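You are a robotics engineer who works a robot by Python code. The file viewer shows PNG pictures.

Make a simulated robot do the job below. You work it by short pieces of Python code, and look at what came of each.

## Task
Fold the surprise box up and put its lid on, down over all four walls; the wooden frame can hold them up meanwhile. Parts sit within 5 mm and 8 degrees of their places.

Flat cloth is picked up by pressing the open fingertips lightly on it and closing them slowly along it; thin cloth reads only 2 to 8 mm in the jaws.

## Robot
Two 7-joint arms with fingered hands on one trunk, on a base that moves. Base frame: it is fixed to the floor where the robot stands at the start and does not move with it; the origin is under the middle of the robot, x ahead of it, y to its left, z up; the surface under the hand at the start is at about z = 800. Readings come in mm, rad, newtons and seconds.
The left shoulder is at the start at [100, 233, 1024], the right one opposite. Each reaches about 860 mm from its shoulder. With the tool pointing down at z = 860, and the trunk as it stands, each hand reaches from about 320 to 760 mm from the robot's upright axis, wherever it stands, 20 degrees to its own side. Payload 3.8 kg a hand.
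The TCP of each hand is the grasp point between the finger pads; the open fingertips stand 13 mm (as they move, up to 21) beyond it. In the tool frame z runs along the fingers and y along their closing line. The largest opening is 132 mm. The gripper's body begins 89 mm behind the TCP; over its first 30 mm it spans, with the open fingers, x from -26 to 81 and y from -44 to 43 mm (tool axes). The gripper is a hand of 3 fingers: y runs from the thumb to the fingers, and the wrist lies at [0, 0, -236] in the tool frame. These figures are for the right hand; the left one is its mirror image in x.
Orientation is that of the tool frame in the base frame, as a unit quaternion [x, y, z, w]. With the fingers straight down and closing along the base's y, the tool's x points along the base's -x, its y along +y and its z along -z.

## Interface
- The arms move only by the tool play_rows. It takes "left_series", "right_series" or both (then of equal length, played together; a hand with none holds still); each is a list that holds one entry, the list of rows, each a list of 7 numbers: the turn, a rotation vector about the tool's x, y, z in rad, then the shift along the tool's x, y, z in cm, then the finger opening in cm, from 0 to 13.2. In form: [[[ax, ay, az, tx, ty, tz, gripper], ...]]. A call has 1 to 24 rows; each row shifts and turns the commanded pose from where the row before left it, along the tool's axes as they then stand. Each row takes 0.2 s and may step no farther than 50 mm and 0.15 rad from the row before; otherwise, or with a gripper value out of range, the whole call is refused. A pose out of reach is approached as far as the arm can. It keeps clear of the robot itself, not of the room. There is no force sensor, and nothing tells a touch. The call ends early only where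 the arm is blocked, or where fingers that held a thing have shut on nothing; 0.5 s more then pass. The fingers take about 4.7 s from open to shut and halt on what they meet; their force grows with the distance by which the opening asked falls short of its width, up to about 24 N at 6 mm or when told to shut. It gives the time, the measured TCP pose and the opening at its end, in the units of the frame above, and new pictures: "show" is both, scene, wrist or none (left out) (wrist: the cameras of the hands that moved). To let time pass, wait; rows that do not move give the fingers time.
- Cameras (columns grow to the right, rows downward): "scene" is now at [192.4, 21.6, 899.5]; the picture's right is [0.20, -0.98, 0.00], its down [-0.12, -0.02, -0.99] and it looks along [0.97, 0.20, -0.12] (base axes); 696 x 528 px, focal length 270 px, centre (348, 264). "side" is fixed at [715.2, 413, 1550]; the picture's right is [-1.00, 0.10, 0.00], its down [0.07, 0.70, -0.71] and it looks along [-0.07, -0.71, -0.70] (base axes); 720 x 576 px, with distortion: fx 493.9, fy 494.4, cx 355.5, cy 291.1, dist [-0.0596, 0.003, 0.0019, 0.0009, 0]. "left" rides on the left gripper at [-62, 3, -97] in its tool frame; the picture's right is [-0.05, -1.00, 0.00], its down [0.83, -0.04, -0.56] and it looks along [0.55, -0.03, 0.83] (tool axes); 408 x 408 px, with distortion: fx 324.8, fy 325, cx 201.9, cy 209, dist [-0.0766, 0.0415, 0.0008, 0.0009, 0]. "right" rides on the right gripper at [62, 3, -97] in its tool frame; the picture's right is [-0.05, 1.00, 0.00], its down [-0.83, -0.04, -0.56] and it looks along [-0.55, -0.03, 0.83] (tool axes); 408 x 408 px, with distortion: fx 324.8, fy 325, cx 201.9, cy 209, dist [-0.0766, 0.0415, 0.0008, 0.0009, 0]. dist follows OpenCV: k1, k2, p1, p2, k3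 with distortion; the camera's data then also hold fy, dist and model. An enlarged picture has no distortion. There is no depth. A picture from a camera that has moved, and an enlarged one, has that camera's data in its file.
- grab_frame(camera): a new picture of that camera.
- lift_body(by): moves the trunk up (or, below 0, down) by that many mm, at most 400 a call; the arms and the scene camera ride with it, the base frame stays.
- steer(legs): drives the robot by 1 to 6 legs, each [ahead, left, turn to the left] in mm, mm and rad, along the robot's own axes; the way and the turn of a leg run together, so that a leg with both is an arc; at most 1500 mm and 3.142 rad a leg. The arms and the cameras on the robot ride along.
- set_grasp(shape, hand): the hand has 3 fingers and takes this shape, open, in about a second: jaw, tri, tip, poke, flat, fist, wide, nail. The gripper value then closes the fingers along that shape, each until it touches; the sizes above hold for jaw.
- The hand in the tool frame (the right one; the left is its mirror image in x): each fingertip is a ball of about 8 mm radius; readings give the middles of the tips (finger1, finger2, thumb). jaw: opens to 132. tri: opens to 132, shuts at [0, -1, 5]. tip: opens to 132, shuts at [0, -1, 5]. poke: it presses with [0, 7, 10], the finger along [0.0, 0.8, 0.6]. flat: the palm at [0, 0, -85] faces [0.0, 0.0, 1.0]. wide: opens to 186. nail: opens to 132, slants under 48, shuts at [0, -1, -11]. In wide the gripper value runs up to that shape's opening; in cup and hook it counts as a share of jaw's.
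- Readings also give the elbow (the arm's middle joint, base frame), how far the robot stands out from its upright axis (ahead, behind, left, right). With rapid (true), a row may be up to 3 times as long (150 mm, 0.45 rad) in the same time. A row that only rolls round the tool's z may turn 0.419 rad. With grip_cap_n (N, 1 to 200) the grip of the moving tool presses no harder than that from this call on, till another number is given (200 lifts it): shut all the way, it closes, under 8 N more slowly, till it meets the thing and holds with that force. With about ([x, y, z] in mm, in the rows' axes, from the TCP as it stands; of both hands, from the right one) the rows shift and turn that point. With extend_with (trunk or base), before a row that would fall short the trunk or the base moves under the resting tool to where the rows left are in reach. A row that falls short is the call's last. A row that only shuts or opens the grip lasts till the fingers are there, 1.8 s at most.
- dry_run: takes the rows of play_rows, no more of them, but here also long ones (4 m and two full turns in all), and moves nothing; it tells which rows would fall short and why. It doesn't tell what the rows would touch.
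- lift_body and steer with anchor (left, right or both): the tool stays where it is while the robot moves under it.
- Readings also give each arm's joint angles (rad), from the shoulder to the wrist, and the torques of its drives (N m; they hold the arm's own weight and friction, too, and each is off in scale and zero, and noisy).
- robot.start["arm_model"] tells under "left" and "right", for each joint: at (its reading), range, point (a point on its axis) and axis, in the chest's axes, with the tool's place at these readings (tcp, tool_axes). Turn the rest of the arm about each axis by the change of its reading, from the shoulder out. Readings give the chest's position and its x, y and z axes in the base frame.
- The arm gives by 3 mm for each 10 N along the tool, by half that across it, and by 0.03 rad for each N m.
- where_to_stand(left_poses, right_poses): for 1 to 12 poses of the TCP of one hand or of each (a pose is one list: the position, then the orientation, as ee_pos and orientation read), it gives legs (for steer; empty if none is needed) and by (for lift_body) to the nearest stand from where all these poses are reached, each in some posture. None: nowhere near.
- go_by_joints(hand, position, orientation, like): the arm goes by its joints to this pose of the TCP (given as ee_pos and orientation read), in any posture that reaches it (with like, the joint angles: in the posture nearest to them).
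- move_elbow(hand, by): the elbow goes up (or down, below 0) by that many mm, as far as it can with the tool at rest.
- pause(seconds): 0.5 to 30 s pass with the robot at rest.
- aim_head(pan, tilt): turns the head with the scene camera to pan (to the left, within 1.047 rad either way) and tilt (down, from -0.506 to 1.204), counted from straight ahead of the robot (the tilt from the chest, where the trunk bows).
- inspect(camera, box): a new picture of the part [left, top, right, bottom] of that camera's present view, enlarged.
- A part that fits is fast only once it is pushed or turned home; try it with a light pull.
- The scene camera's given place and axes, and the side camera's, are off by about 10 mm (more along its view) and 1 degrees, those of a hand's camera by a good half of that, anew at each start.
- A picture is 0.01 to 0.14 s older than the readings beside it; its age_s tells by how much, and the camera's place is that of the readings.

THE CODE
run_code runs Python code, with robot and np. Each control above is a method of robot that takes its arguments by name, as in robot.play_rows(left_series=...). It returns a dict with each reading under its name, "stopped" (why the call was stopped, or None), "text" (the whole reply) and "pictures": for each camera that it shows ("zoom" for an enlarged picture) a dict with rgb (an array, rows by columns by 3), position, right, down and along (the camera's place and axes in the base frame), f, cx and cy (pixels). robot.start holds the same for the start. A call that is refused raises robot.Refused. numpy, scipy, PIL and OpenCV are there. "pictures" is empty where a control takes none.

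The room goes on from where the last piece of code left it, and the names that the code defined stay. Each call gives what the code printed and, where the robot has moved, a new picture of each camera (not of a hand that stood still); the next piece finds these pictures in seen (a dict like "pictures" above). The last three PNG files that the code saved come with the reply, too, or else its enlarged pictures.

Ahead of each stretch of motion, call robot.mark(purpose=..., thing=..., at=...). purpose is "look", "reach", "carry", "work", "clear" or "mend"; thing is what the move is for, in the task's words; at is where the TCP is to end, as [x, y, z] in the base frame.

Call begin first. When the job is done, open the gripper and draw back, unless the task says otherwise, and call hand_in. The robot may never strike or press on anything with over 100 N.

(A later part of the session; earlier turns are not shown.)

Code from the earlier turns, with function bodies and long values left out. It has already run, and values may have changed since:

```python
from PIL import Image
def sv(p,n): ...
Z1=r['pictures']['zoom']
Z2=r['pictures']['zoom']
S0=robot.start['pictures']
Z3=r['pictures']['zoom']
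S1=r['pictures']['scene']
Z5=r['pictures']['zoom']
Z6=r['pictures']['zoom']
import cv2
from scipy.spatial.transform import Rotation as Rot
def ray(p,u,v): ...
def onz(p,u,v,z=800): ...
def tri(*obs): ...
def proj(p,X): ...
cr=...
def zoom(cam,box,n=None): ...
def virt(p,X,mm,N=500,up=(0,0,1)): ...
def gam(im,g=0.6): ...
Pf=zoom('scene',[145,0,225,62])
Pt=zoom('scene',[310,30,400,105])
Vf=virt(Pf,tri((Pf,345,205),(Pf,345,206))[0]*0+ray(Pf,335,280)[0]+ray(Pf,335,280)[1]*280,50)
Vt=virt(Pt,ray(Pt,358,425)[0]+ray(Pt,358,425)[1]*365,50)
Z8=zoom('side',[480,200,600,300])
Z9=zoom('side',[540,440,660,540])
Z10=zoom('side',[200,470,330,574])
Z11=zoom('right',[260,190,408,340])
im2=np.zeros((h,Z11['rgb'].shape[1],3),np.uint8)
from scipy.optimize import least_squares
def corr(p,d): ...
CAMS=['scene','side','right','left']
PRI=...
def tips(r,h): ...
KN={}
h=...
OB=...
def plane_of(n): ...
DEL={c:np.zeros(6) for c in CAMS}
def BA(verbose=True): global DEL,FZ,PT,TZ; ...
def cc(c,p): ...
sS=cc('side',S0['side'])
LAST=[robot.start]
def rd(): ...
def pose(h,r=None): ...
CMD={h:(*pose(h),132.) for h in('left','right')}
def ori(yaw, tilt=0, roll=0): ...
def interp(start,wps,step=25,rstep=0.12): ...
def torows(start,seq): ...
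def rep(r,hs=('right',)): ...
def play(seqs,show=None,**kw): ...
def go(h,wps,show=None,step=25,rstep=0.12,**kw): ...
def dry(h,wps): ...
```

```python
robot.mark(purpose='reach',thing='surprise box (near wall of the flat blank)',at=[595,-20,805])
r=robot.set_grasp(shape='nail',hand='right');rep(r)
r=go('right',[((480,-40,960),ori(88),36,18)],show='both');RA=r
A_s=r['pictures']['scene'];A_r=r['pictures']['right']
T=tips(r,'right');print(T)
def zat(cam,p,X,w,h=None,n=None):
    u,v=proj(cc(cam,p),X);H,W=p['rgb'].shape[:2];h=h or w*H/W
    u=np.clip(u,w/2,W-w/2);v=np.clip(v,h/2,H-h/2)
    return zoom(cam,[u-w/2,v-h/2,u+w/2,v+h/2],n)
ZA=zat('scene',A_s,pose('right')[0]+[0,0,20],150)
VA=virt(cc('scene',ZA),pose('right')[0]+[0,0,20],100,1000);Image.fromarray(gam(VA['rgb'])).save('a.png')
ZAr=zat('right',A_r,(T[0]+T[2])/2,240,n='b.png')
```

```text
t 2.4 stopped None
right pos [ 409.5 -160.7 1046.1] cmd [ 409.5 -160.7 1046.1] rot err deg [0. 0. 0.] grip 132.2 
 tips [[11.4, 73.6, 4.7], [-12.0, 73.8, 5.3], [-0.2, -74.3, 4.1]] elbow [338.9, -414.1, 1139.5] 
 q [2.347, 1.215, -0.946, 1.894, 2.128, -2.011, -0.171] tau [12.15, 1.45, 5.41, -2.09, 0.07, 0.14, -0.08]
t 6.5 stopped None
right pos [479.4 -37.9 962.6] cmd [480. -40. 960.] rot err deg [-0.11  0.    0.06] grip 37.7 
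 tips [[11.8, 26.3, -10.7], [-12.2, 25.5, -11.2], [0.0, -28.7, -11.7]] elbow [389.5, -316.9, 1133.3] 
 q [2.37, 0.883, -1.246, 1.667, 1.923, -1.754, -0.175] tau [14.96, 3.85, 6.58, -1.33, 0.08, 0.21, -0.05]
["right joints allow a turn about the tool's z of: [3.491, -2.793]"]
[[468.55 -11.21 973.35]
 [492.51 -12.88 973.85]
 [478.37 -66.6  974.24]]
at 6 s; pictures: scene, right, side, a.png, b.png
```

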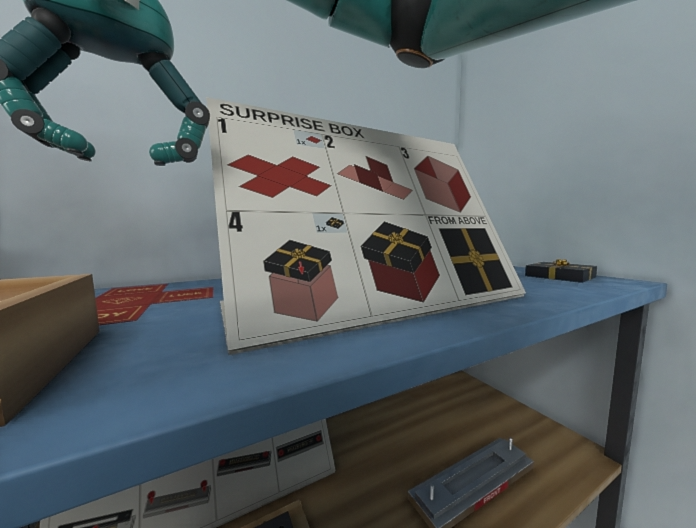

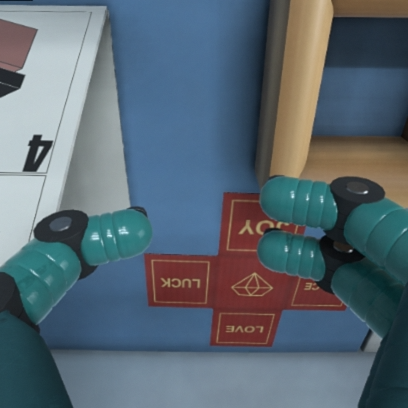

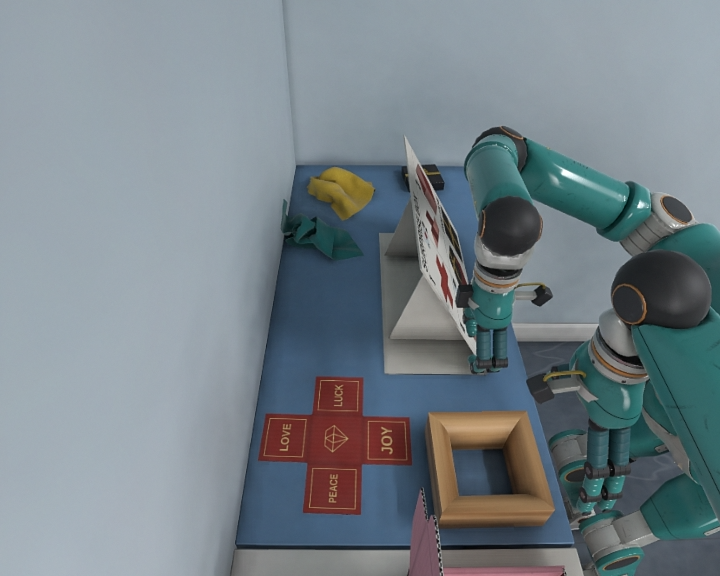

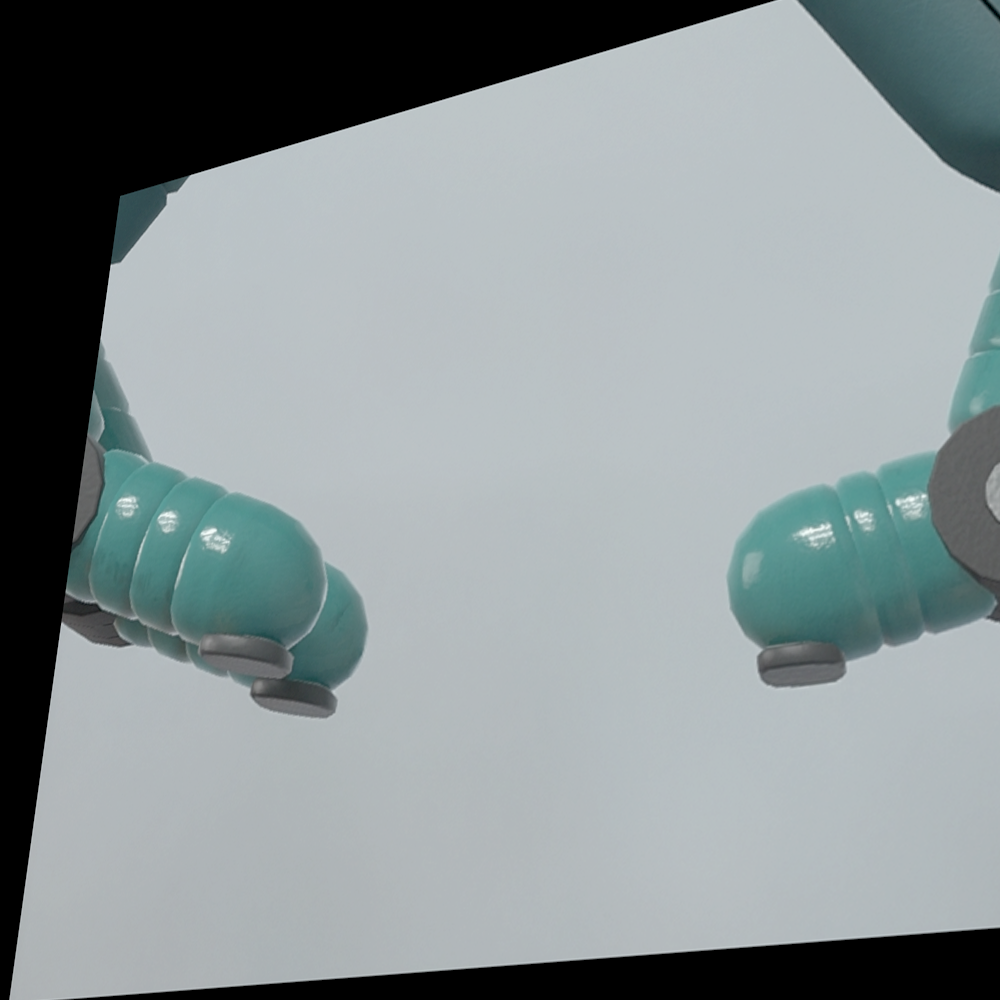

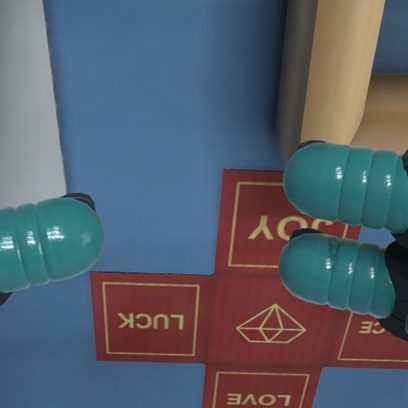

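```python
def up(im,k): return cv2.resize(im,None,fx=k,fy=k,interpolation=cv2.INTER_CUBIC)
def big(p,k=2):
    q=dict(p);q['rgb']=up(p['rgb'],k);q['f']=p['f']*k;q['cx']=(p['cx']+.5)*k-.5;q['cy']=(p['cy']+.5)*k-.5
    if 'fy' in p:q['fy']=p['fy']*k
    return q
def ov(cam,p,pts,col=(0,255,0),im=None):
    im=np.ascontiguousarray(p['rgb'].copy() if im is None else im)
    for X in pts:
        u,v=proj(cc(cam,p),X)
        if abs(u)<5000 and abs(v)<5000: cv2.circle(im,(int(round(u*4)),int(round(v*4))),12,col,1,cv2.LINE_AA,2)
    return im
B1=big(zoom('right',[135,165,355,385]));B2=big(zoom('right',[200,0,408,208]))
Image.fromarray(np.hstack([ov('right',B1,list(PT.values())+list(T)),ov('right',B2,list(PT.values())+list(T))])).save('a.png')
B3=big(ZAr);Image.fromarray(ov('right',B3,list(PT.values())+list(T))).save('b.png')
ZB=zoom('scene',[120,80,240,175]);VB=virt(cc('scene',ZB),T[2]+[0,-15,15],80,800);
ZC=zoom('scene',[0,85,120,180]);VC=virt(cc('scene',ZC),T[0]+[0,20,15],80,800);
Image.fromarray(gam(np.hstack([VC['rgb'],VB['rgb']]))).save('c.png');print(VB['along'],VC['along'],proj(VB,T[2]),proj(VC,T[0]),proj(VC,T[1]))
d=np.abs(cv2.GaussianBlur(A_s['rgb'],(5,5),0).astype(int)-cv2.GaussianBlur(S1['rgb'],(5,5),0))[120:340,240:520];print(d.max(),d.mean())
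```

```text
[ 0.96 -0.05  0.27] [0.93 0.24 0.27] [247.88 544.56] [599.26 534.69] [658.76 580.21]
74 8.28250541125541
at 6 s; pictures: a.png, b.png, c.png
```

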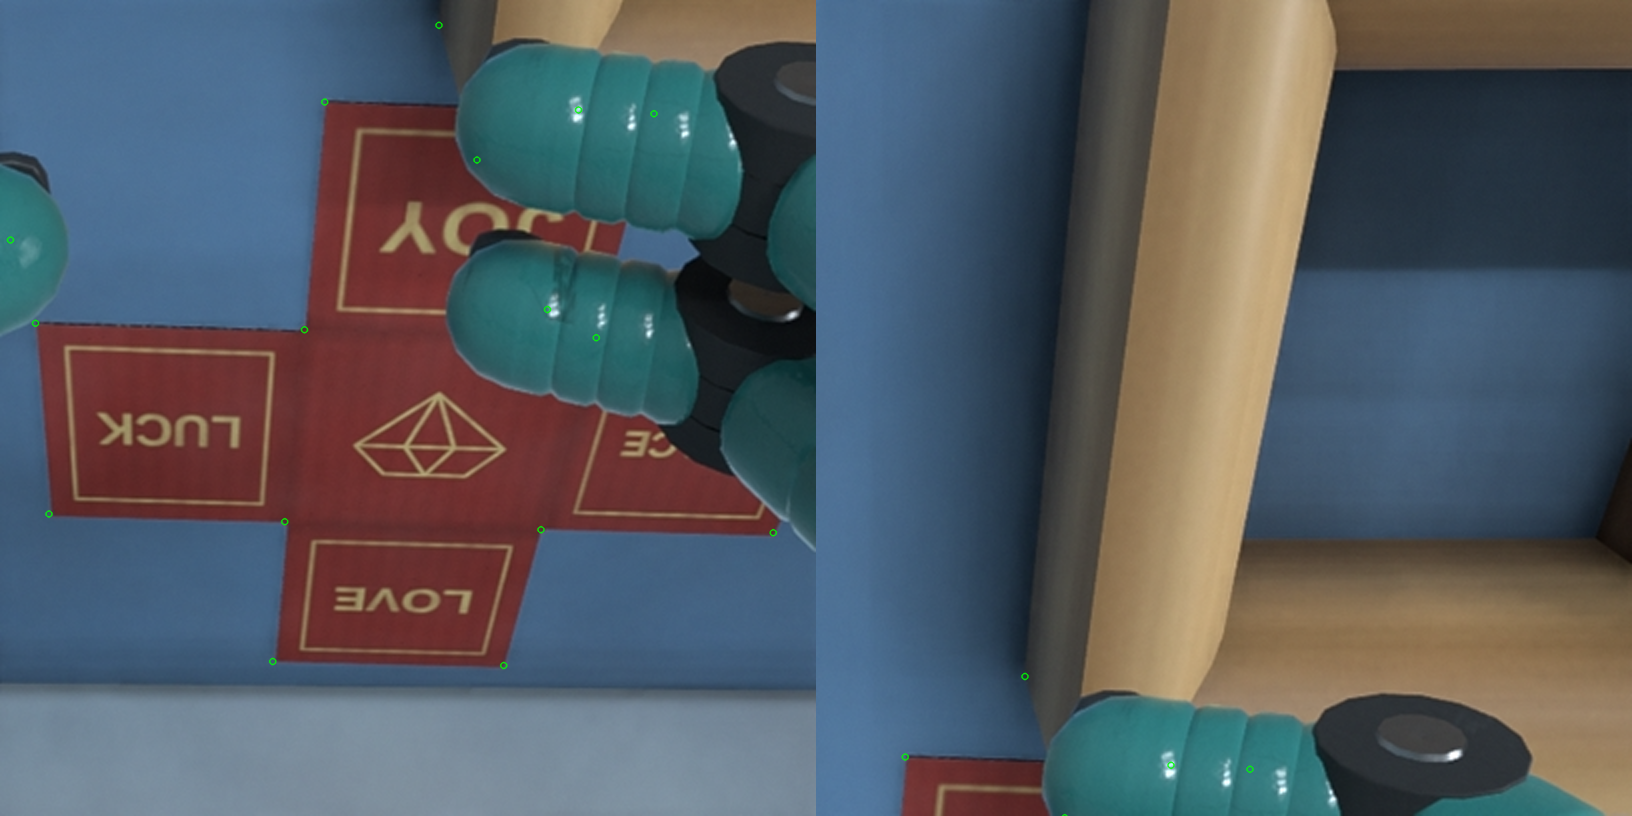

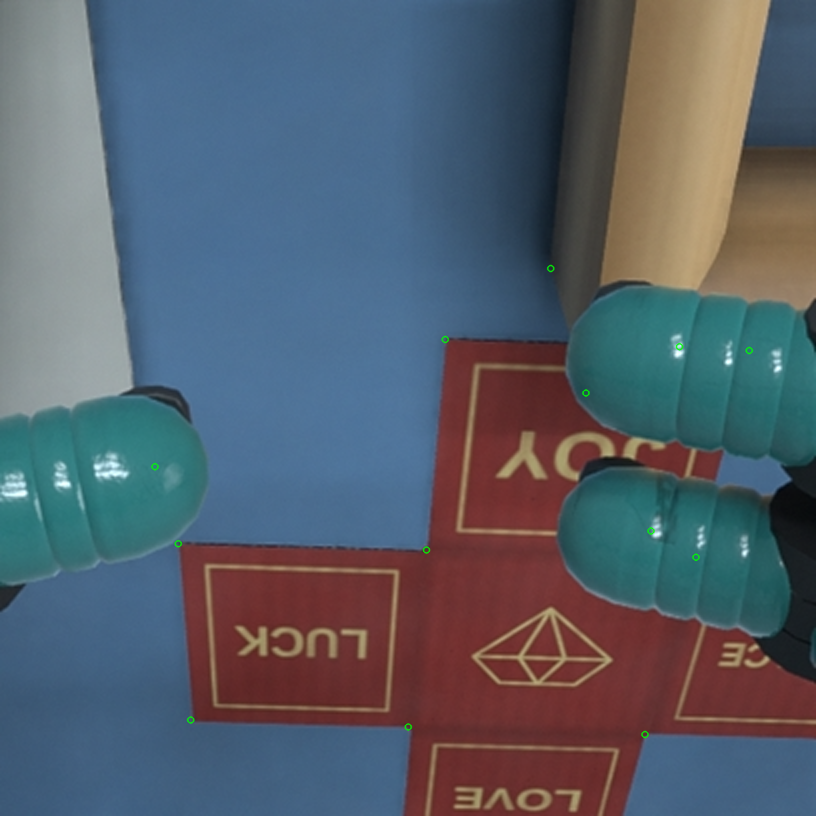

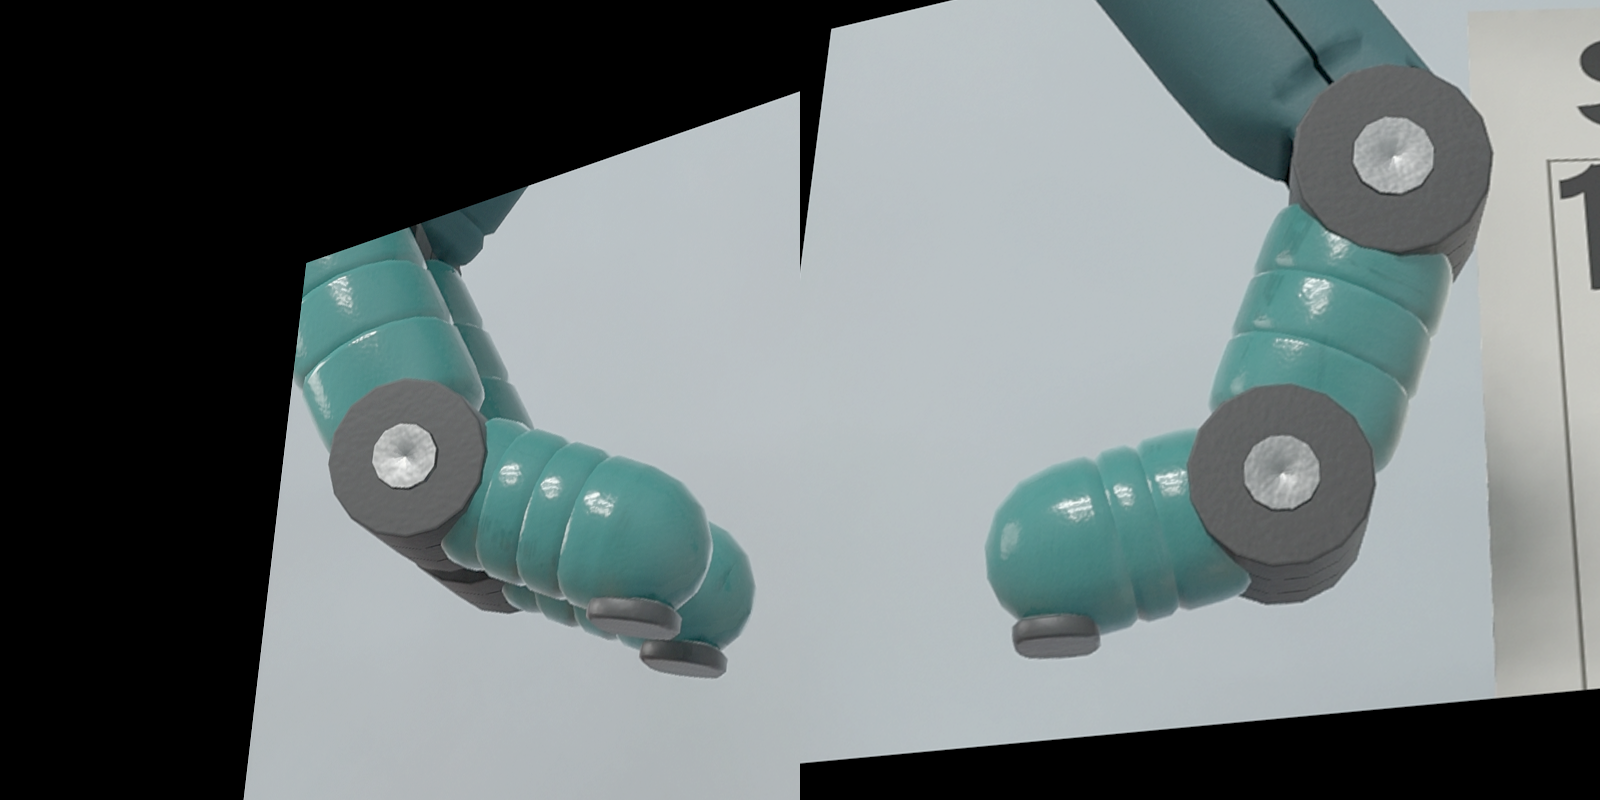

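```python
for i in range(3): KN['rA%d'%i]=T[i]
OB+=[('right',B3,'rA2',124,478,6),('right',B3,'rA0',643,362,6),('right',B3,'rA1',625,534,6),
('scene',virt(ZC,T[0]+[0,20,15],80,800),'tmp',0,0,1)][:3]
# map virtual pixels back to the raw zoom pictures
def back(V,Z,cam,u,v):
    o,d=ray(V,u,v);return proj(cc(cam,Z),o+d*300)
OB+=[('scene',ZC,'rA0',*back(VC,ZC,'scene',635,533),7),('scene',ZC,'rA1',*back(VC,ZC,'scene',685,585),7),('scene',ZB,'rA2',*back(VB,ZB,'scene',271,543),7)]
OB+=[('right',B1,'c3',326,102,2),('right',B1,'c2',306,331,2.5),('right',B1,'c1',38,325,2),('right',B1,'c0',51,514,2),('right',B1,'c11',287,521,2.5),('right',B1,'c10',276,661,2),('right',B1,'c9',505,665,2),('right',B1,'c8',541,529,2.5),('right',B1,'c7',773,533,2)]
BA()
ZT=zat('scene',A_s,PT['c3']+[20,0,0],116);VT=virt(cc('scene',ZT),PT['c3']+[0,8,0],40,800);Image.fromarray(gam(VT['rgb'])).save('a.png')
print([onz(cc('right',B1),*c,TZ) for c in[(10,683),(390,686),(810,689)]])
print([onz(cc('right',B2),*c,TZ) for c in[(1250-816,539),(1596-816,538)]])
```

```text
cost 49.1863463771827 TZ,FZ 799.9178060994168 861.6333386176987 [0.5  0.45]
scene [ 7.57 -2.87  0.76] [-0.06 -0.85  0.48]
side [ 5.03 -3.76 -2.5 ] [ 0.09  0.08 -0.22]
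right [ -1.66  -3.9  -11.36] [-0.43 -0.35 -0.24]
left [ 7.94 -3.54 -6.31] [0.21 0.49 0.01]
b0 [548.94   1.14 799.92] [2.42 0.69 0.54]
b1 [390.21  13.35 799.92] [1.12 0.58 0.53]
b2 [402.85 172.02 799.95] [1.09 0.95 0.53]
c0 [ 726.91 -130.62  800.95] [1.47 0.93 0.53]
c1 [ 640.79 -119.21  800.9 ] [1.17 0.73 0.52]
c10 [818.75 -60.06 800.95] [1.74 1.   0.54]
c11 [737.56 -50.71 800.91] [1.45 0.91 0.54]
c2 [650.   -38.6  800.88] [1.18 0.66 0.53]
c3 [569.71 -28.71 800.91] [0.93 0.48 0.51]
c4 [581.22  57.8  800.92] [1.34 1.1  0.54]
c5 [660.58  48.97 800.91] [1.32 0.87 0.54]
c6 [671.18 127.93 800.92] [1.45 1.03 0.54]
c7 [757.82 117.59 800.93] [1.48 0.82 0.54]
c8 [749.23  37.17 800.9 ] [1.47 0.86 0.54]
c9 [828.85  27.25 800.9 ] [1.73 0.97 0.54]
f0 [549.63   1.04 861.67] [1.   0.47 0.45]
f1 [390.55  13.18 861.63] [1.17 0.58 0.46]
f2 [403.77 172.84 861.6 ] [1.05 0.89 0.47]
f3 [562.74 158.17 861.64] [1.57 1.09 0.48]
resid scene r0 [ 2.42 -2.22]
resid scene r1 [ 2.18 -1.18]
resid scene r2 [2.11 4.25]
resid scene rA0 [-2.11  0.14]
[array([ 826.8 , -165.69,  799.92]), array([841.1 , -16.7 , 799.92]), array([856.69, 148.02, 799.92])]
[array([519.35,  52.41, 799.92]), array([525.9 , 130.32, 799.92])]
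at 6 s; pictures: a.png
```

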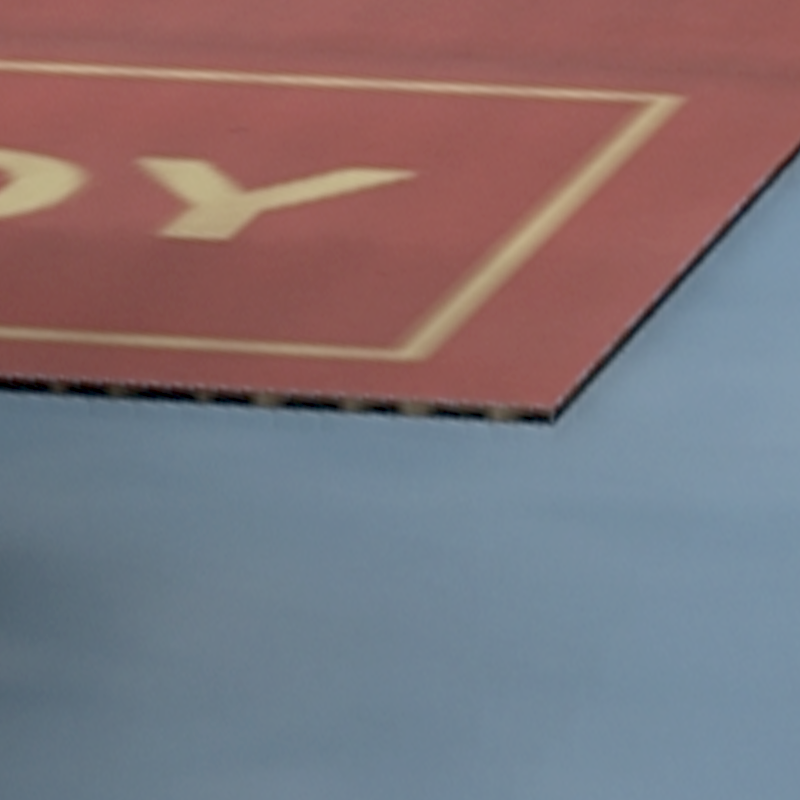

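```python
AM=robot.start['arm_model']
def fk(h,q,r=None):
    r=r or LAST[0];m=AM[h];Rc=np.array(r['chest axes']).T;pc=np.array(r['chest position'])
    R=np.eye(3);t=np.zeros(3);pts=[]
    for i in range(7):
        p=np.array(m['point'][i]);a=np.array(m['axis'][i]);pts.append(R@p+t)
        Ri=Rot.from_rotvec(a/np.linalg.norm(a)*(q[i]-m['at'][i])).as_matrix()
        t=R@(p-Ri@p)+t;R=R@Ri
    return pc+Rc@(R@np.array(m['tcp'])+t),Rot.from_matrix(Rc@R@np.array(m['tool_axes']).T),pc+np.array(pts)@Rc.T
q=LAST[0]['right_joint angles'];p,R,pts=fk('right',q);print(p,R.as_quat(),pose('right')[1].as_quat(),pts,LAST[0]['right_elbow'],LAST[0]['chest position'])
def ik(h,P,Rt,q0,ez=None,w=0.5):
    lo,hi=np.array(AM[h]['range']).T;q0=np.clip(q0,lo+1e-3,hi-1e-3)
    def f(q):
        p,R,pts=fk(h,q);e=[*(p-P),*((Rt.inv()*R).as_rotvec()*300),*((q-q0)*w)]
        if ez is not None:e.append((pts[3][2]-ez)*0.05)
        return e
    s=least_squares(f,q0,bounds=(lo,hi));return s.x,np.linalg.norm(s.fun[:6])
cA,cB,cC=np.array([409.7,-108,800]),np.array([562,-119,1067]),np.array([358.9,-516,800])
CARD=np.array([cA+(cB-cA)*a+(cC-cA)*b for a in np.linspace(0,1,30) for b in np.linspace(0,1,60)])
def segd(a,b,P):
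    d=b-a;s=np.clip((P-a)@d/(d@d),0,1);return np.linalg.norm(P-a-s[:,None]*d,axis=1).min()
for P,Rt in[((590,-20,800),ori(-7,3)),((620,-22,800),ori(-7,3)),((660,-25,885),ori(-7,25)),((685,-28,900),ori(-7,38))]:
  for ez in(None,1130,1170,1220):
    qq,e=ik('right',np.array(P),Rt,np.array(q),ez);p,R,pts=fk('right',qq)
    ax=pts[4]+(pts[4]-pts[5])*0.5
    print(P,ez,qq,round(e,1),'elbow',pts[3],'wrist',pts[5],'clear',round(segd(ax,pts[5],CARD)),round(segd(pts[5],p,CARD)))
```

```text
[479.88 -38.79 962.26] [ 0.02  1.    0.   -0.  ] [0.02 1.   0.   0.  ] [[  69.72 -174.   1003.79]
 [  99.42 -232.7  1024.73]
 [ 184.62 -266.38 1055.65]
 [ 392.11 -317.65 1134.07]
 [ 438.45 -233.73 1161.47]
 [ 479.99  -39.12 1198.63]
 [ 479.96  -39.07 1143.62]] [389.5, -316.9, 1133.3] [52.7, -0.1, 1014.3]
(590, -20, 800) None [ 2.18  0.69 -1.47  1.33  1.67 -1.47  1.24] 0.0 elbow [ 419.58 -271.44 1057.23] wrist [ 577.72  -18.43 1036.05] clear 17 104
(590, -20, 800) 1130 [ 2.45  0.65 -1.94  1.33  2.04 -1.18  1.15] 0.0 elbow [ 405.6  -244.55 1129.42] wrist [ 577.73  -18.43 1036.05] clear 38 104
(590, -20, 800) 1170 [ 2.62  0.55 -2.26  1.32  2.35 -1.01  1.01] 0.0 elbow [ 388.9  -208.79 1168.65] wrist [ 577.73  -18.43 1036.05] clear 56 104
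(590, -20, 800) 1220 [ 2.75  0.4  -2.57  1.32  2.75 -0.88  0.78] 0.1 elbow [ 366.87 -160.15 1194.1 ] wrist [ 577.66  -18.46 1036.08] clear 74 104
(620, -22, 800) None [ 2.18  0.63 -1.47  1.16  1.68 -1.47  1.12] 0.0 elbow [ 421.53 -253.85 1053.9 ] wrist [ 607.73  -20.43 1036.05] clear 6 113
(620, -22, 800) 1130 [ 2.47  0.57 -2.05  1.16  2.17 -1.17  1.  ] 0.0 elbow [ 405.72 -220.47 1129.07] wrist [ 607.73  -20.43 1036.05] clear 31 113
(620, -22, 800) 1170 [ 2.65  0.42 -2.48  1.15  2.65 -0.99  0.78] 0.0 elbow [ 384.29 -170.53 1166.54] wrist [ 607.72  -20.44 1036.05] clear 57 113
(620, -22, 800) 1220 [ 2.68  0.38 -2.57  1.15  2.77 -0.97  0.72] 0.2 elbow [ 378.8  -157.71 1171.45] wrist [ 607.57  -20.49 1036.11] clear 62 113
(660, -25, 885) None [ 2.24  0.71 -1.36  1.38  1.33 -1.49  1.29] 0.0 elbow [ 415.69 -273.69 1081.38] wrist [ 560.85  -12.76 1099.22] clear 52 105
(660, -25, 885) 1130 [ 2.42  0.72 -1.66  1.38  1.53 -1.3   1.32] 0.0 elbow [ 403.97 -265.62 1129.67] wrist [ 560.85  -12.76 1099.22] clear 66 105
(660, -25, 885) 1170 [ 2.58  0.68 -1.94  1.37  1.73 -1.13  1.31] 0.0 elbow [ 389.12 -247.43 1169.31] wrist [ 560.85  -12.76 1099.22] clear 80 105
(660, -25, 885) 1220 [ 2.8   0.54 -2.35  1.37  2.12 -0.86  1.19] 0.0 elbow [ 358.46 -198.08 1218.26] wrist [ 560.85  -12.76 1099.23] clear 99 105
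(685, -28, 900) None [ 2.17  0.72 -1.29  1.48  1.04 -1.5   1.37] 0.0 elbow [ 417.61 -281.79 1061.92] wrist [ 540.56  -10.2  1086.26] clear 54 106
(685, -28, 900) 1130 [ 2.42  0.74 -1.67  1.48  1.27 -1.26  1.47] 0.0 elbow [ 403.2  -272.37 1129.55] wrist [ 540.56  -10.2  1086.26] clear 71 106
(685, -28, 900) 1170 [ 2.57  0.71 -1.93  1.48  1.42 -1.1   1.51] 0.0 elbow [ 388.73 -254.21 1169.21] wrist [ 540.56  -10.2  1086.26] clear 83 106
(685, -28, 900) 1220 [ 2.79  0.57 -2.3   1.47  1.7  -0.82  1.52] 0.0 elbow [ 359.46 -208.23 1218.4 ] wrist [ 540.56  -10.2  1086.26] clear 100 106
at 6 s; pictures: none, as the robot has not moved
```

```python
def ony(p,u,v,y,k=1):
    o,d=ray(p,u,v);return o+d*(y-o[k])/d[k]
ZL=zoom('side',[510,330,650,440],'a.png')
pl,Rl=pose('left')
for c in[(598,130),(622,178),(660,168),(640,113),(650,115),(700,112)]: print(c,[Rl.inv().apply(ony(cc('side',Z1),*c,y)-pl) for y in(145,175)])
ZR=zoom('side',[440,250,570,350],'b.png')
q=LAST[0]['left_joint angles']
PINK=np.array([[612+0.1*(y-189),y,z] for y in np.linspace(189,500,30) for z in np.linspace(860,1030 if y<225 else 1100,20)])
for P,Rt in[((520,70,950),ori(30,0)),((590,-19,880),ori(-7,3)),((590,-20,800),ori(-7,3)),((620,-22,800),ori(-7,3)),((660,-25,885),ori(-7,25)),((685,-28,900),ori(-7,38)),((600,60,1000),ori(-5,20)),((420,90,930),ori(-5,15))]:
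    q,e=ik('left',np.array(P),Rt,np.array(q));p,R,pts=fk('left',q)
    ax=pts[4]+(pts[4]-pts[5])*0.5
    cam=p+R.apply([[x,y,z] for x in(-95,-60) for y in(-20,20) for z in(-85,-135)])
    print(P,q,round(e,1),'elbow',pts[3],'pink',round(segd(ax,pts[5],PINK)),'cam-card',round(min(np.linalg.norm(CARD-c,axis=1).min() for c in cam)))
dry('left',[((520,70,950),ori(30,0),60),((590,-19,880),ori(-7,3),36),((590,-20,800),ori(-7,3),36),((620,-22,800),ori(-7,3),36),((660,-25,885),ori(-7,25),36),((685,-28,900),ori(-7,38),36),((600,60,1000),ori(-5,20),36),((420,90,930),ori(-5,15),36)])
```

```text
(598, 130) [array([ -72.65,  -15.75, -103.17]), array([ -94.88,   14.21, -148.82])]
(622, 178) [array([-48.43, -15.7 , -57.64]), array([ -73.38,   14.25, -108.39])]
(660, 168) [array([-30.2 , -15.66, -64.16]), array([ -57.19,   14.29, -114.17])]
(640, 113) [array([ -55.05,  -15.71, -114.56]), array([ -79.26,   14.24, -158.93])]
(650, 115) [array([ -49.48,  -15.7 , -112.23]), array([ -74.31,   14.25, -156.86])]
(700, 112) [array([ -24.52,  -15.65, -111.33]), array([ -52.15,   14.3 , -156.06])]
(520, 70, 950) [ 2.21  0.88 -1.08  1.57 -1.37  1.87 -1.38] 0.0 elbow [ 401.53  327.85 1092.09] pink 151 cam-card 96
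(590, -19, 880) [ 2.2   0.57 -1.2   1.18 -1.55  1.71 -2.16] 0.0 elbow [ 421.01  231.71 1063.89] pink 135 cam-card 19
(590, -20, 800) [ 2.08  0.56 -1.26  1.23 -1.63  1.59 -2.14] 0.0 elbow [ 423.86  237.43 1021.53] pink 120 cam-card 57
(620, -22, 800) [ 2.1   0.49 -1.26  1.04 -1.63  1.58 -2.26] 0.0 elbow [ 423.3   214.43 1022.71] pink 116 cam-card 83
(660, -25, 885) [ 2.19  0.62 -1.25  1.31 -1.86  1.47 -2.09] 0.0 elbow [ 420.92  248.69 1061.66] pink 134 cam-card 45
(685, -28, 900) [ 2.18  0.66 -1.28  1.43 -2.07  1.37 -1.97] 0.0 elbow [ 420.15  262.16 1060.36] pink 137 cam-card 48
(600, 60, 1000) [ 2.31  0.87 -1.12  1.51 -1.63  1.74 -2.09] 0.0 elbow [ 396.8   319.35 1118.78] pink 166 cam-card 90
(420, 90, 930) [ 2.22  1.1  -1.08  2.24 -1.42  1.71 -1.56] 0.0 elbow [ 370.01  389.82 1107.76] pink 234 cam-card 155
['left hand would fall short: row 6, 7, 8 (row 6: the arm would meet the other arm; short by 4.0 mm and 0.035 rad; another posture of the arm reaches the last pose; with extend_with the robot looks for a place from which the rows are in reach)', 'left fingertips at the last pose, as now bent (base frame): [[491.0, 72.0, 943.0], [493.0, 96.0, 943.0], [349.0, 96.0, 906.0]]']
at 6 s; pictures: scene, side, a.png, b.png
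```

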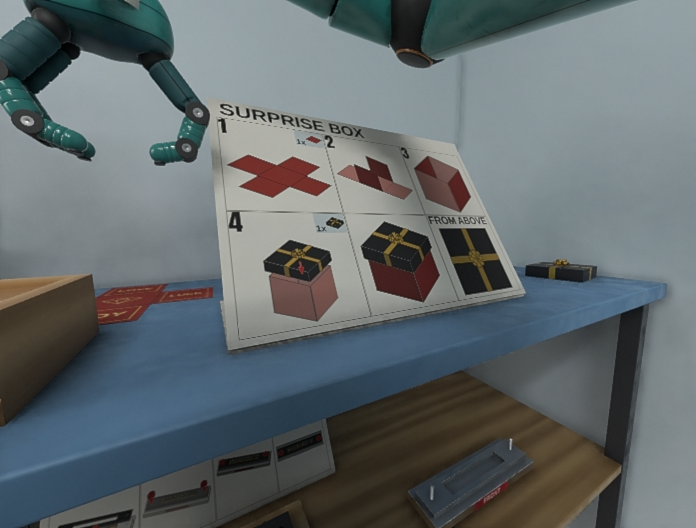

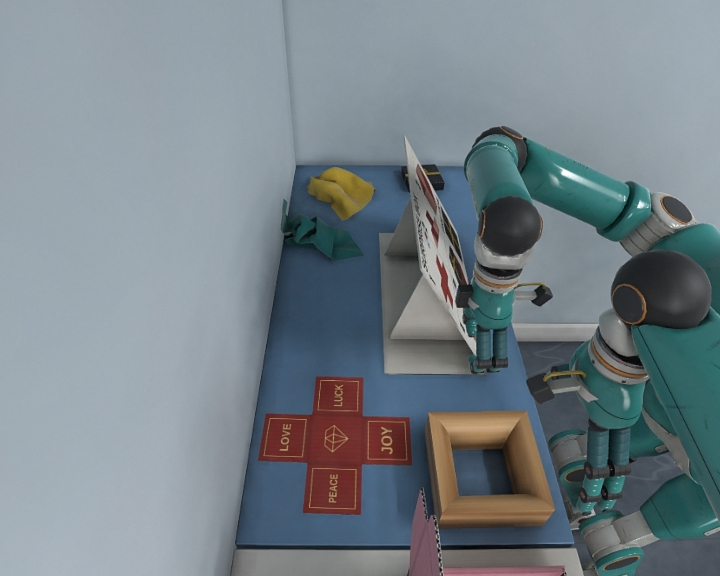

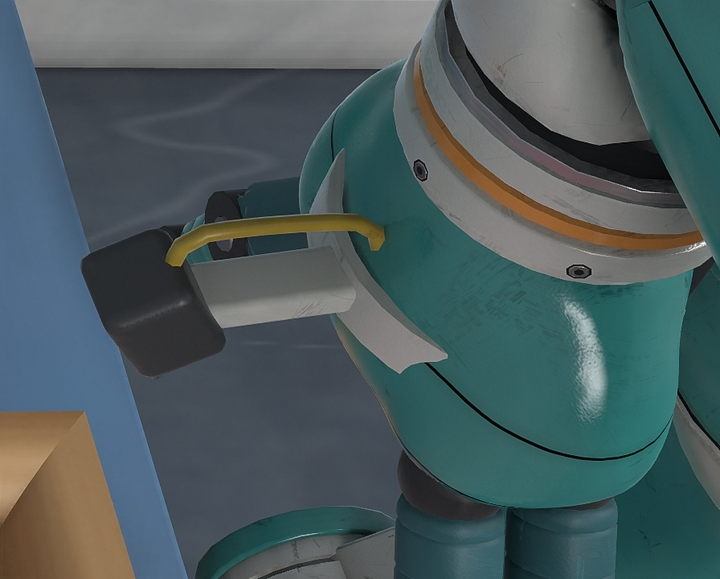

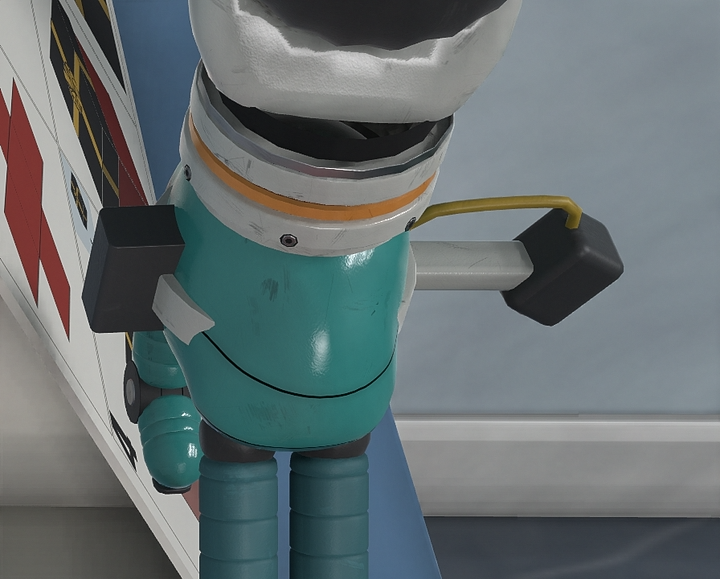

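```python
def sync(h,g=None):
    p,R=pose(h);CMD[h]=(p,R,CMD[h][2] if g is None else g)
sync('right');
robot.mark(purpose='reach',thing='surprise box (near wall of the flat blank)',at=[590,-21,801])
r=robot.set_grasp(shape='nail',hand='left');rep(r,('left',))
sl=interp(CMD['left'],[((470,135,1015),ori(68),100,5),((530,65,945),ori(26),70,7),((583,5,895),ori(-2,3),40,6),((590,-20,872),ori(-7,3),36,3)])
sr=interp(CMD['right'],[((420,-130,1000),ori(85),65,5),((365,-270,1020),ori(65),100,7),((345,-400,1010),ori(40),132,9)])
r=play({'left':sl,'right':sr},show='both');RB=r
TL=tips(r,'left');print(TL)
L1=big(zoom('left',[44,80,364,400]));Image.fromarray(ov('left',L1,list(PT.values())+list(TL))).save('a.png')
ZD=zat('scene',r['pictures']['scene'],TL[2]+[0,0,-20],150);Image.fromarray(ov('scene',ZD,list(PT.values())+list(TL))).save('b.png')
```

```text
t 7.4 stopped None
left pos [ 438.6  160.6 1044.6] cmd [ 438.6  160.6 1044.6] rot err deg [0. 0. 0.] grip 132.1 
 tips [[-12.1, 74.3, 5.5], [12.7, 74.1, 4.6], [-0.4, -75.4, 3.9]] elbow [342.5, 410.6, 1138.9] 
 q [2.342, 1.192, -0.99, 1.808, -1.079, 2.009, -0.26] tau [11.34, 1.89, 5.98, -1.84, -0.11, -0.13, 0.04]
t 12.0 stopped None
left pos [589.  -20.9 870.7] cmd [590. -20. 872.] rot err deg [-0.17 -0.06  0.22] grip 35.1 
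 tips [[-12.3, 25.7, -9.7], [12.9, 25.5, -11.1], [0.7, -26.8, -12.2]] elbow [420.2, 235.9, 1073.4] 
 q [2.239, 0.588, -1.311, 1.203, -1.482, 1.635, -2.155] tau [15.69, 4.04, 6.69, -0.71, -0.17, -0.31, 0.09]
right pos [ 343.8 -401.6 1009.4] cmd [ 345. -400. 1010.] rot err deg [0.   0.   0.05] grip 132.0 
 tips [[12.7, 74.0, 5.0], [-12.2, 74.1, 5.5], [0.7, -75.2, 4.0]] elbow [118.8, -544.1, 1111.5] 
 q [2.363, 2.044, -1.194, 2.056, 2.098, -1.998, -0.037] tau [4.39, -1.45, 5.34, -2.13, 0.24, 0.17, -0.04]
["left joints allow a turn about the tool's z of: [0.698, -5.236]", "right joints allow a turn about the tool's z of: [2.967, -2.967]"]
[[612.38 -36.25 881.82]
 [615.27 -11.22 883.18]
 [561.87 -16.75 881.4 ]]
at 12 s; pictures: scene, right, left, side, a.png, b.png
```

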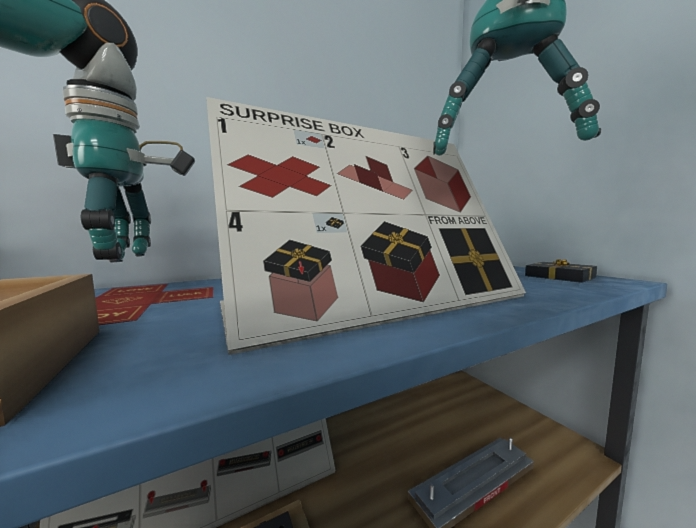

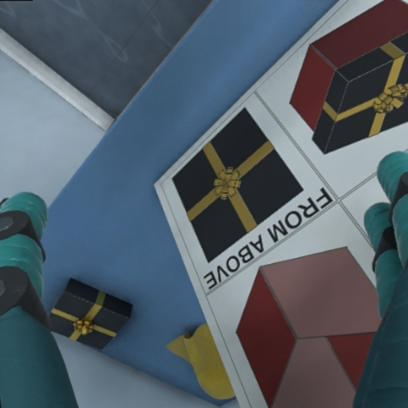

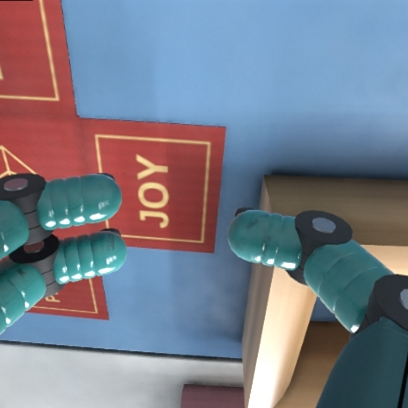

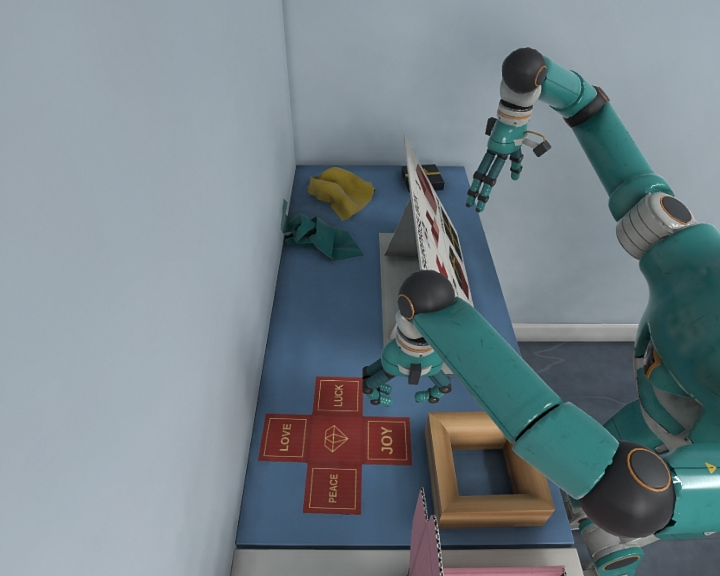

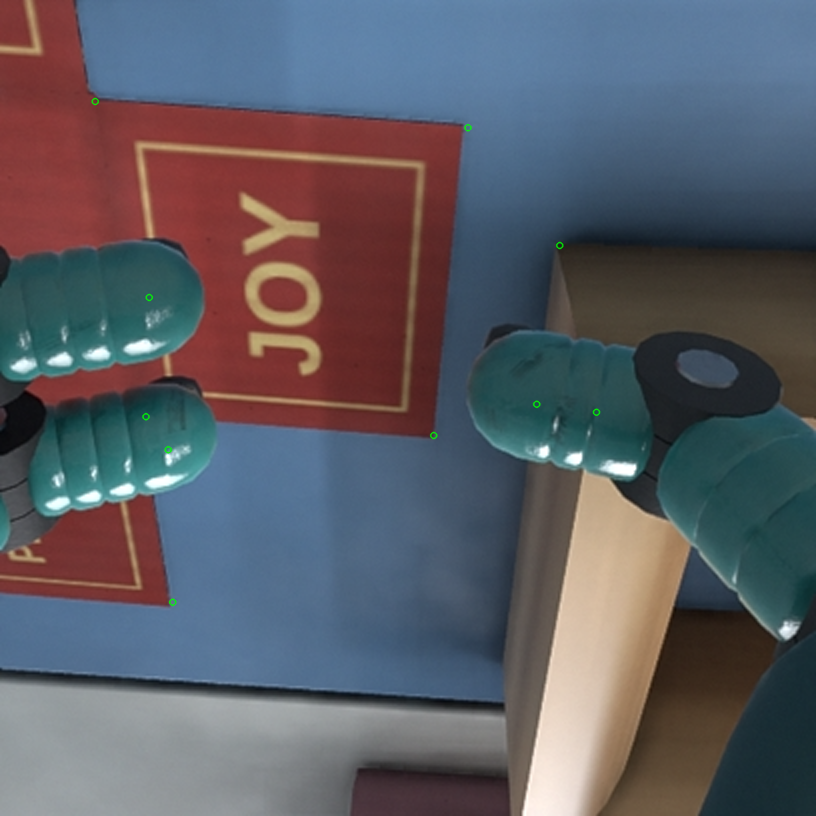

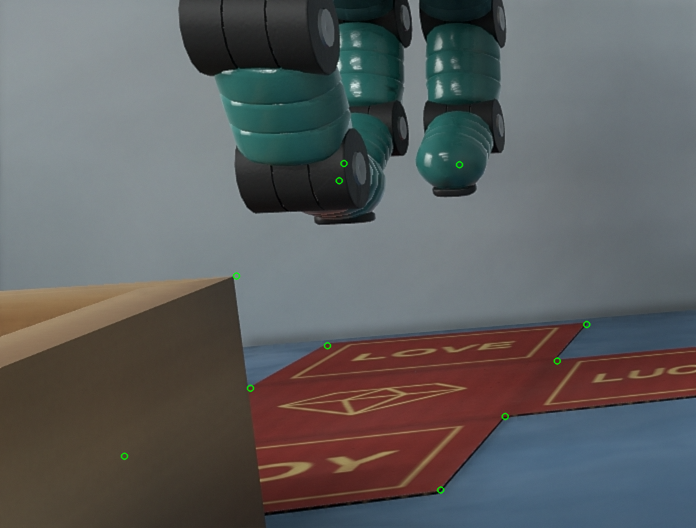

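```python
for i in range(3): KN['lB%d'%i]=TL[i]
OB+=[('left',L1,'c3',463,126,2),('left',L1,'c2',93,100,3),('left',L1,'c4',434,437,2),('left',L1,'c6',172,606,2),('left',L1,'b0',557,246,2.5),
('left',L1,'lB0',142,301,5),('left',L1,'lB1',162,438,5),('left',L1,'lB2',535,396,5),('scene',ZD,'lB0',451,160,4),('scene',ZD,'lB2',346,178,5),('scene',ZD,'c3',441,490,1.5),('scene',ZD,'f0',235,276,1.5)]
BA(False);print(TZ,FZ,DEL['left'],{k:PT[k] for k in('c2','c3','c4','c5','c9','c10','f0','f1','f2','f3')})
print('knuckle ends',ony(cc('scene',ZD),196,30,534,0),ony(cc('scene',ZD),326,26,531,0),'lower',ony(cc('scene',ZD),248,175,541,0),ony(cc('scene',ZD),360,170,539,0))
print('nail ends',ony(cc('scene',ZD),314,220,561,0),ony(cc('scene',ZD),376,219,564,0))
print('card corner',tri((cc('left',L1),463,126),(cc('scene',ZD),441,490)))
ZE=zoom('side',[350,350,470,446],'a.png')
print(robot.grab_frame(camera='scene')['pictures']['scene']['position'],S1['position'])
```

```text
799.8274222648213 861.5498583712655 [ 8.83 -2.43 -5.9   0.01  0.01  0.  ] {'c2': array([650.07, -38.63, 800.79]), 'c3': array([570.04, -28.71, 800.78]), 'c4': array([580.99,  58.21, 800.84]), 'c5': array([660.75,  49.05, 800.82]), 'c9': array([829.1 ,  27.32, 800.81]), 'c10': array([818.99, -60.06, 800.86]), 'f0': array([549.76,   1.16, 861.58]), 'f1': array([390.69,  13.26, 861.55]), 'f2': array([403.99, 172.94, 861.52]), 'f3': array([562.83, 158.26, 861.56])}
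knuckle ends [534.    -0.37 915.38] [531.   -21.56 916.41] lower [541.    -4.47 884.42] [539.   -23.58 884.71]
nail ends [561.   -11.62 872.29] [564.   -22.57 871.5 ]
card corner (array([570.23, -28.72, 800.63]), [0.1, 0.1])
[175.9 -60.4 899.5] [176.  -60.5 899.5]
at 12 s; pictures: a.png
```

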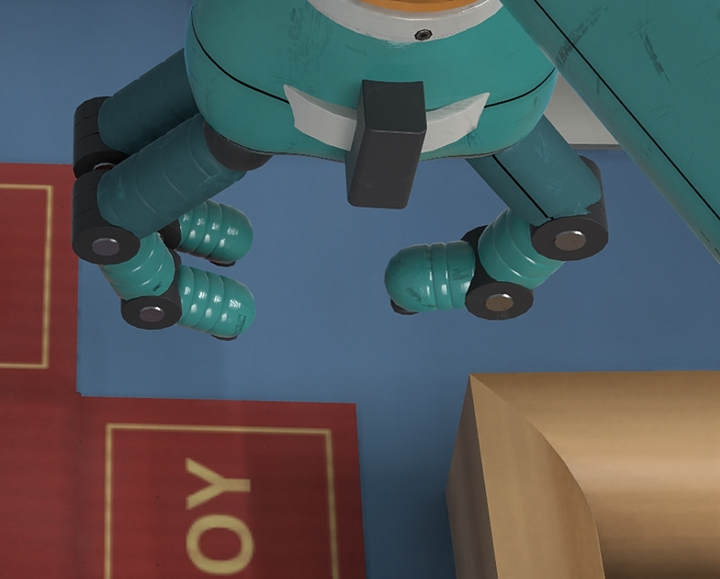

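```python
r=go('left',[((590,-21.2,815),ori(-7,4),36,3),((590,-21.2,803),None,36,2),((590,-21.2,800.1),None,36,2)],show='both')
def views(r,X,ws=116,wl=200,wd=120):
    global VS,VL,VD
    VS=zat('scene',r['pictures']['scene'],X,ws);VL=big(zat('left',r['pictures']['left'],X,wl));VD=zat('side',S0['side'],X,wd)
    Image.fromarray(gam(VS['rgb'],0.7)).save('a.png');sv(VL,'b.png');Image.fromarray(gam(VD['rgb'],0.7)).save('c.png')
TL=tips(r,'left');print(TL);views(r,TL[2]+[10,-5,-5])
```

```text
t 13.7 stopped None
left pos [590.2 -21.6 799.1] cmd [590.  -21.2 800.1] rot err deg [0.11 0.07 0.22] grip 35.4 
 tips [[-12.3, 25.8, -10.5], [11.9, 25.3, -10.7], [-0.2, -27.4, -11.5]] elbow [424.8, 239.6, 1035.8] 
 q [2.133, 0.578, -1.356, 1.26, -1.564, 1.52, -2.117] tau [15.66, 4.86, 6.59, -0.03, -0.19, -0.24, 0.13]
["left joints allow a turn about the tool's z of: [0.873, -5.061]"]
[[613.48 -36.96 811.31]
 [616.01 -12.89 811.51]
 [562.28 -18.28 808.71]]
at 14 s; pictures: scene, left, side, a.png, b.png, c.png
```

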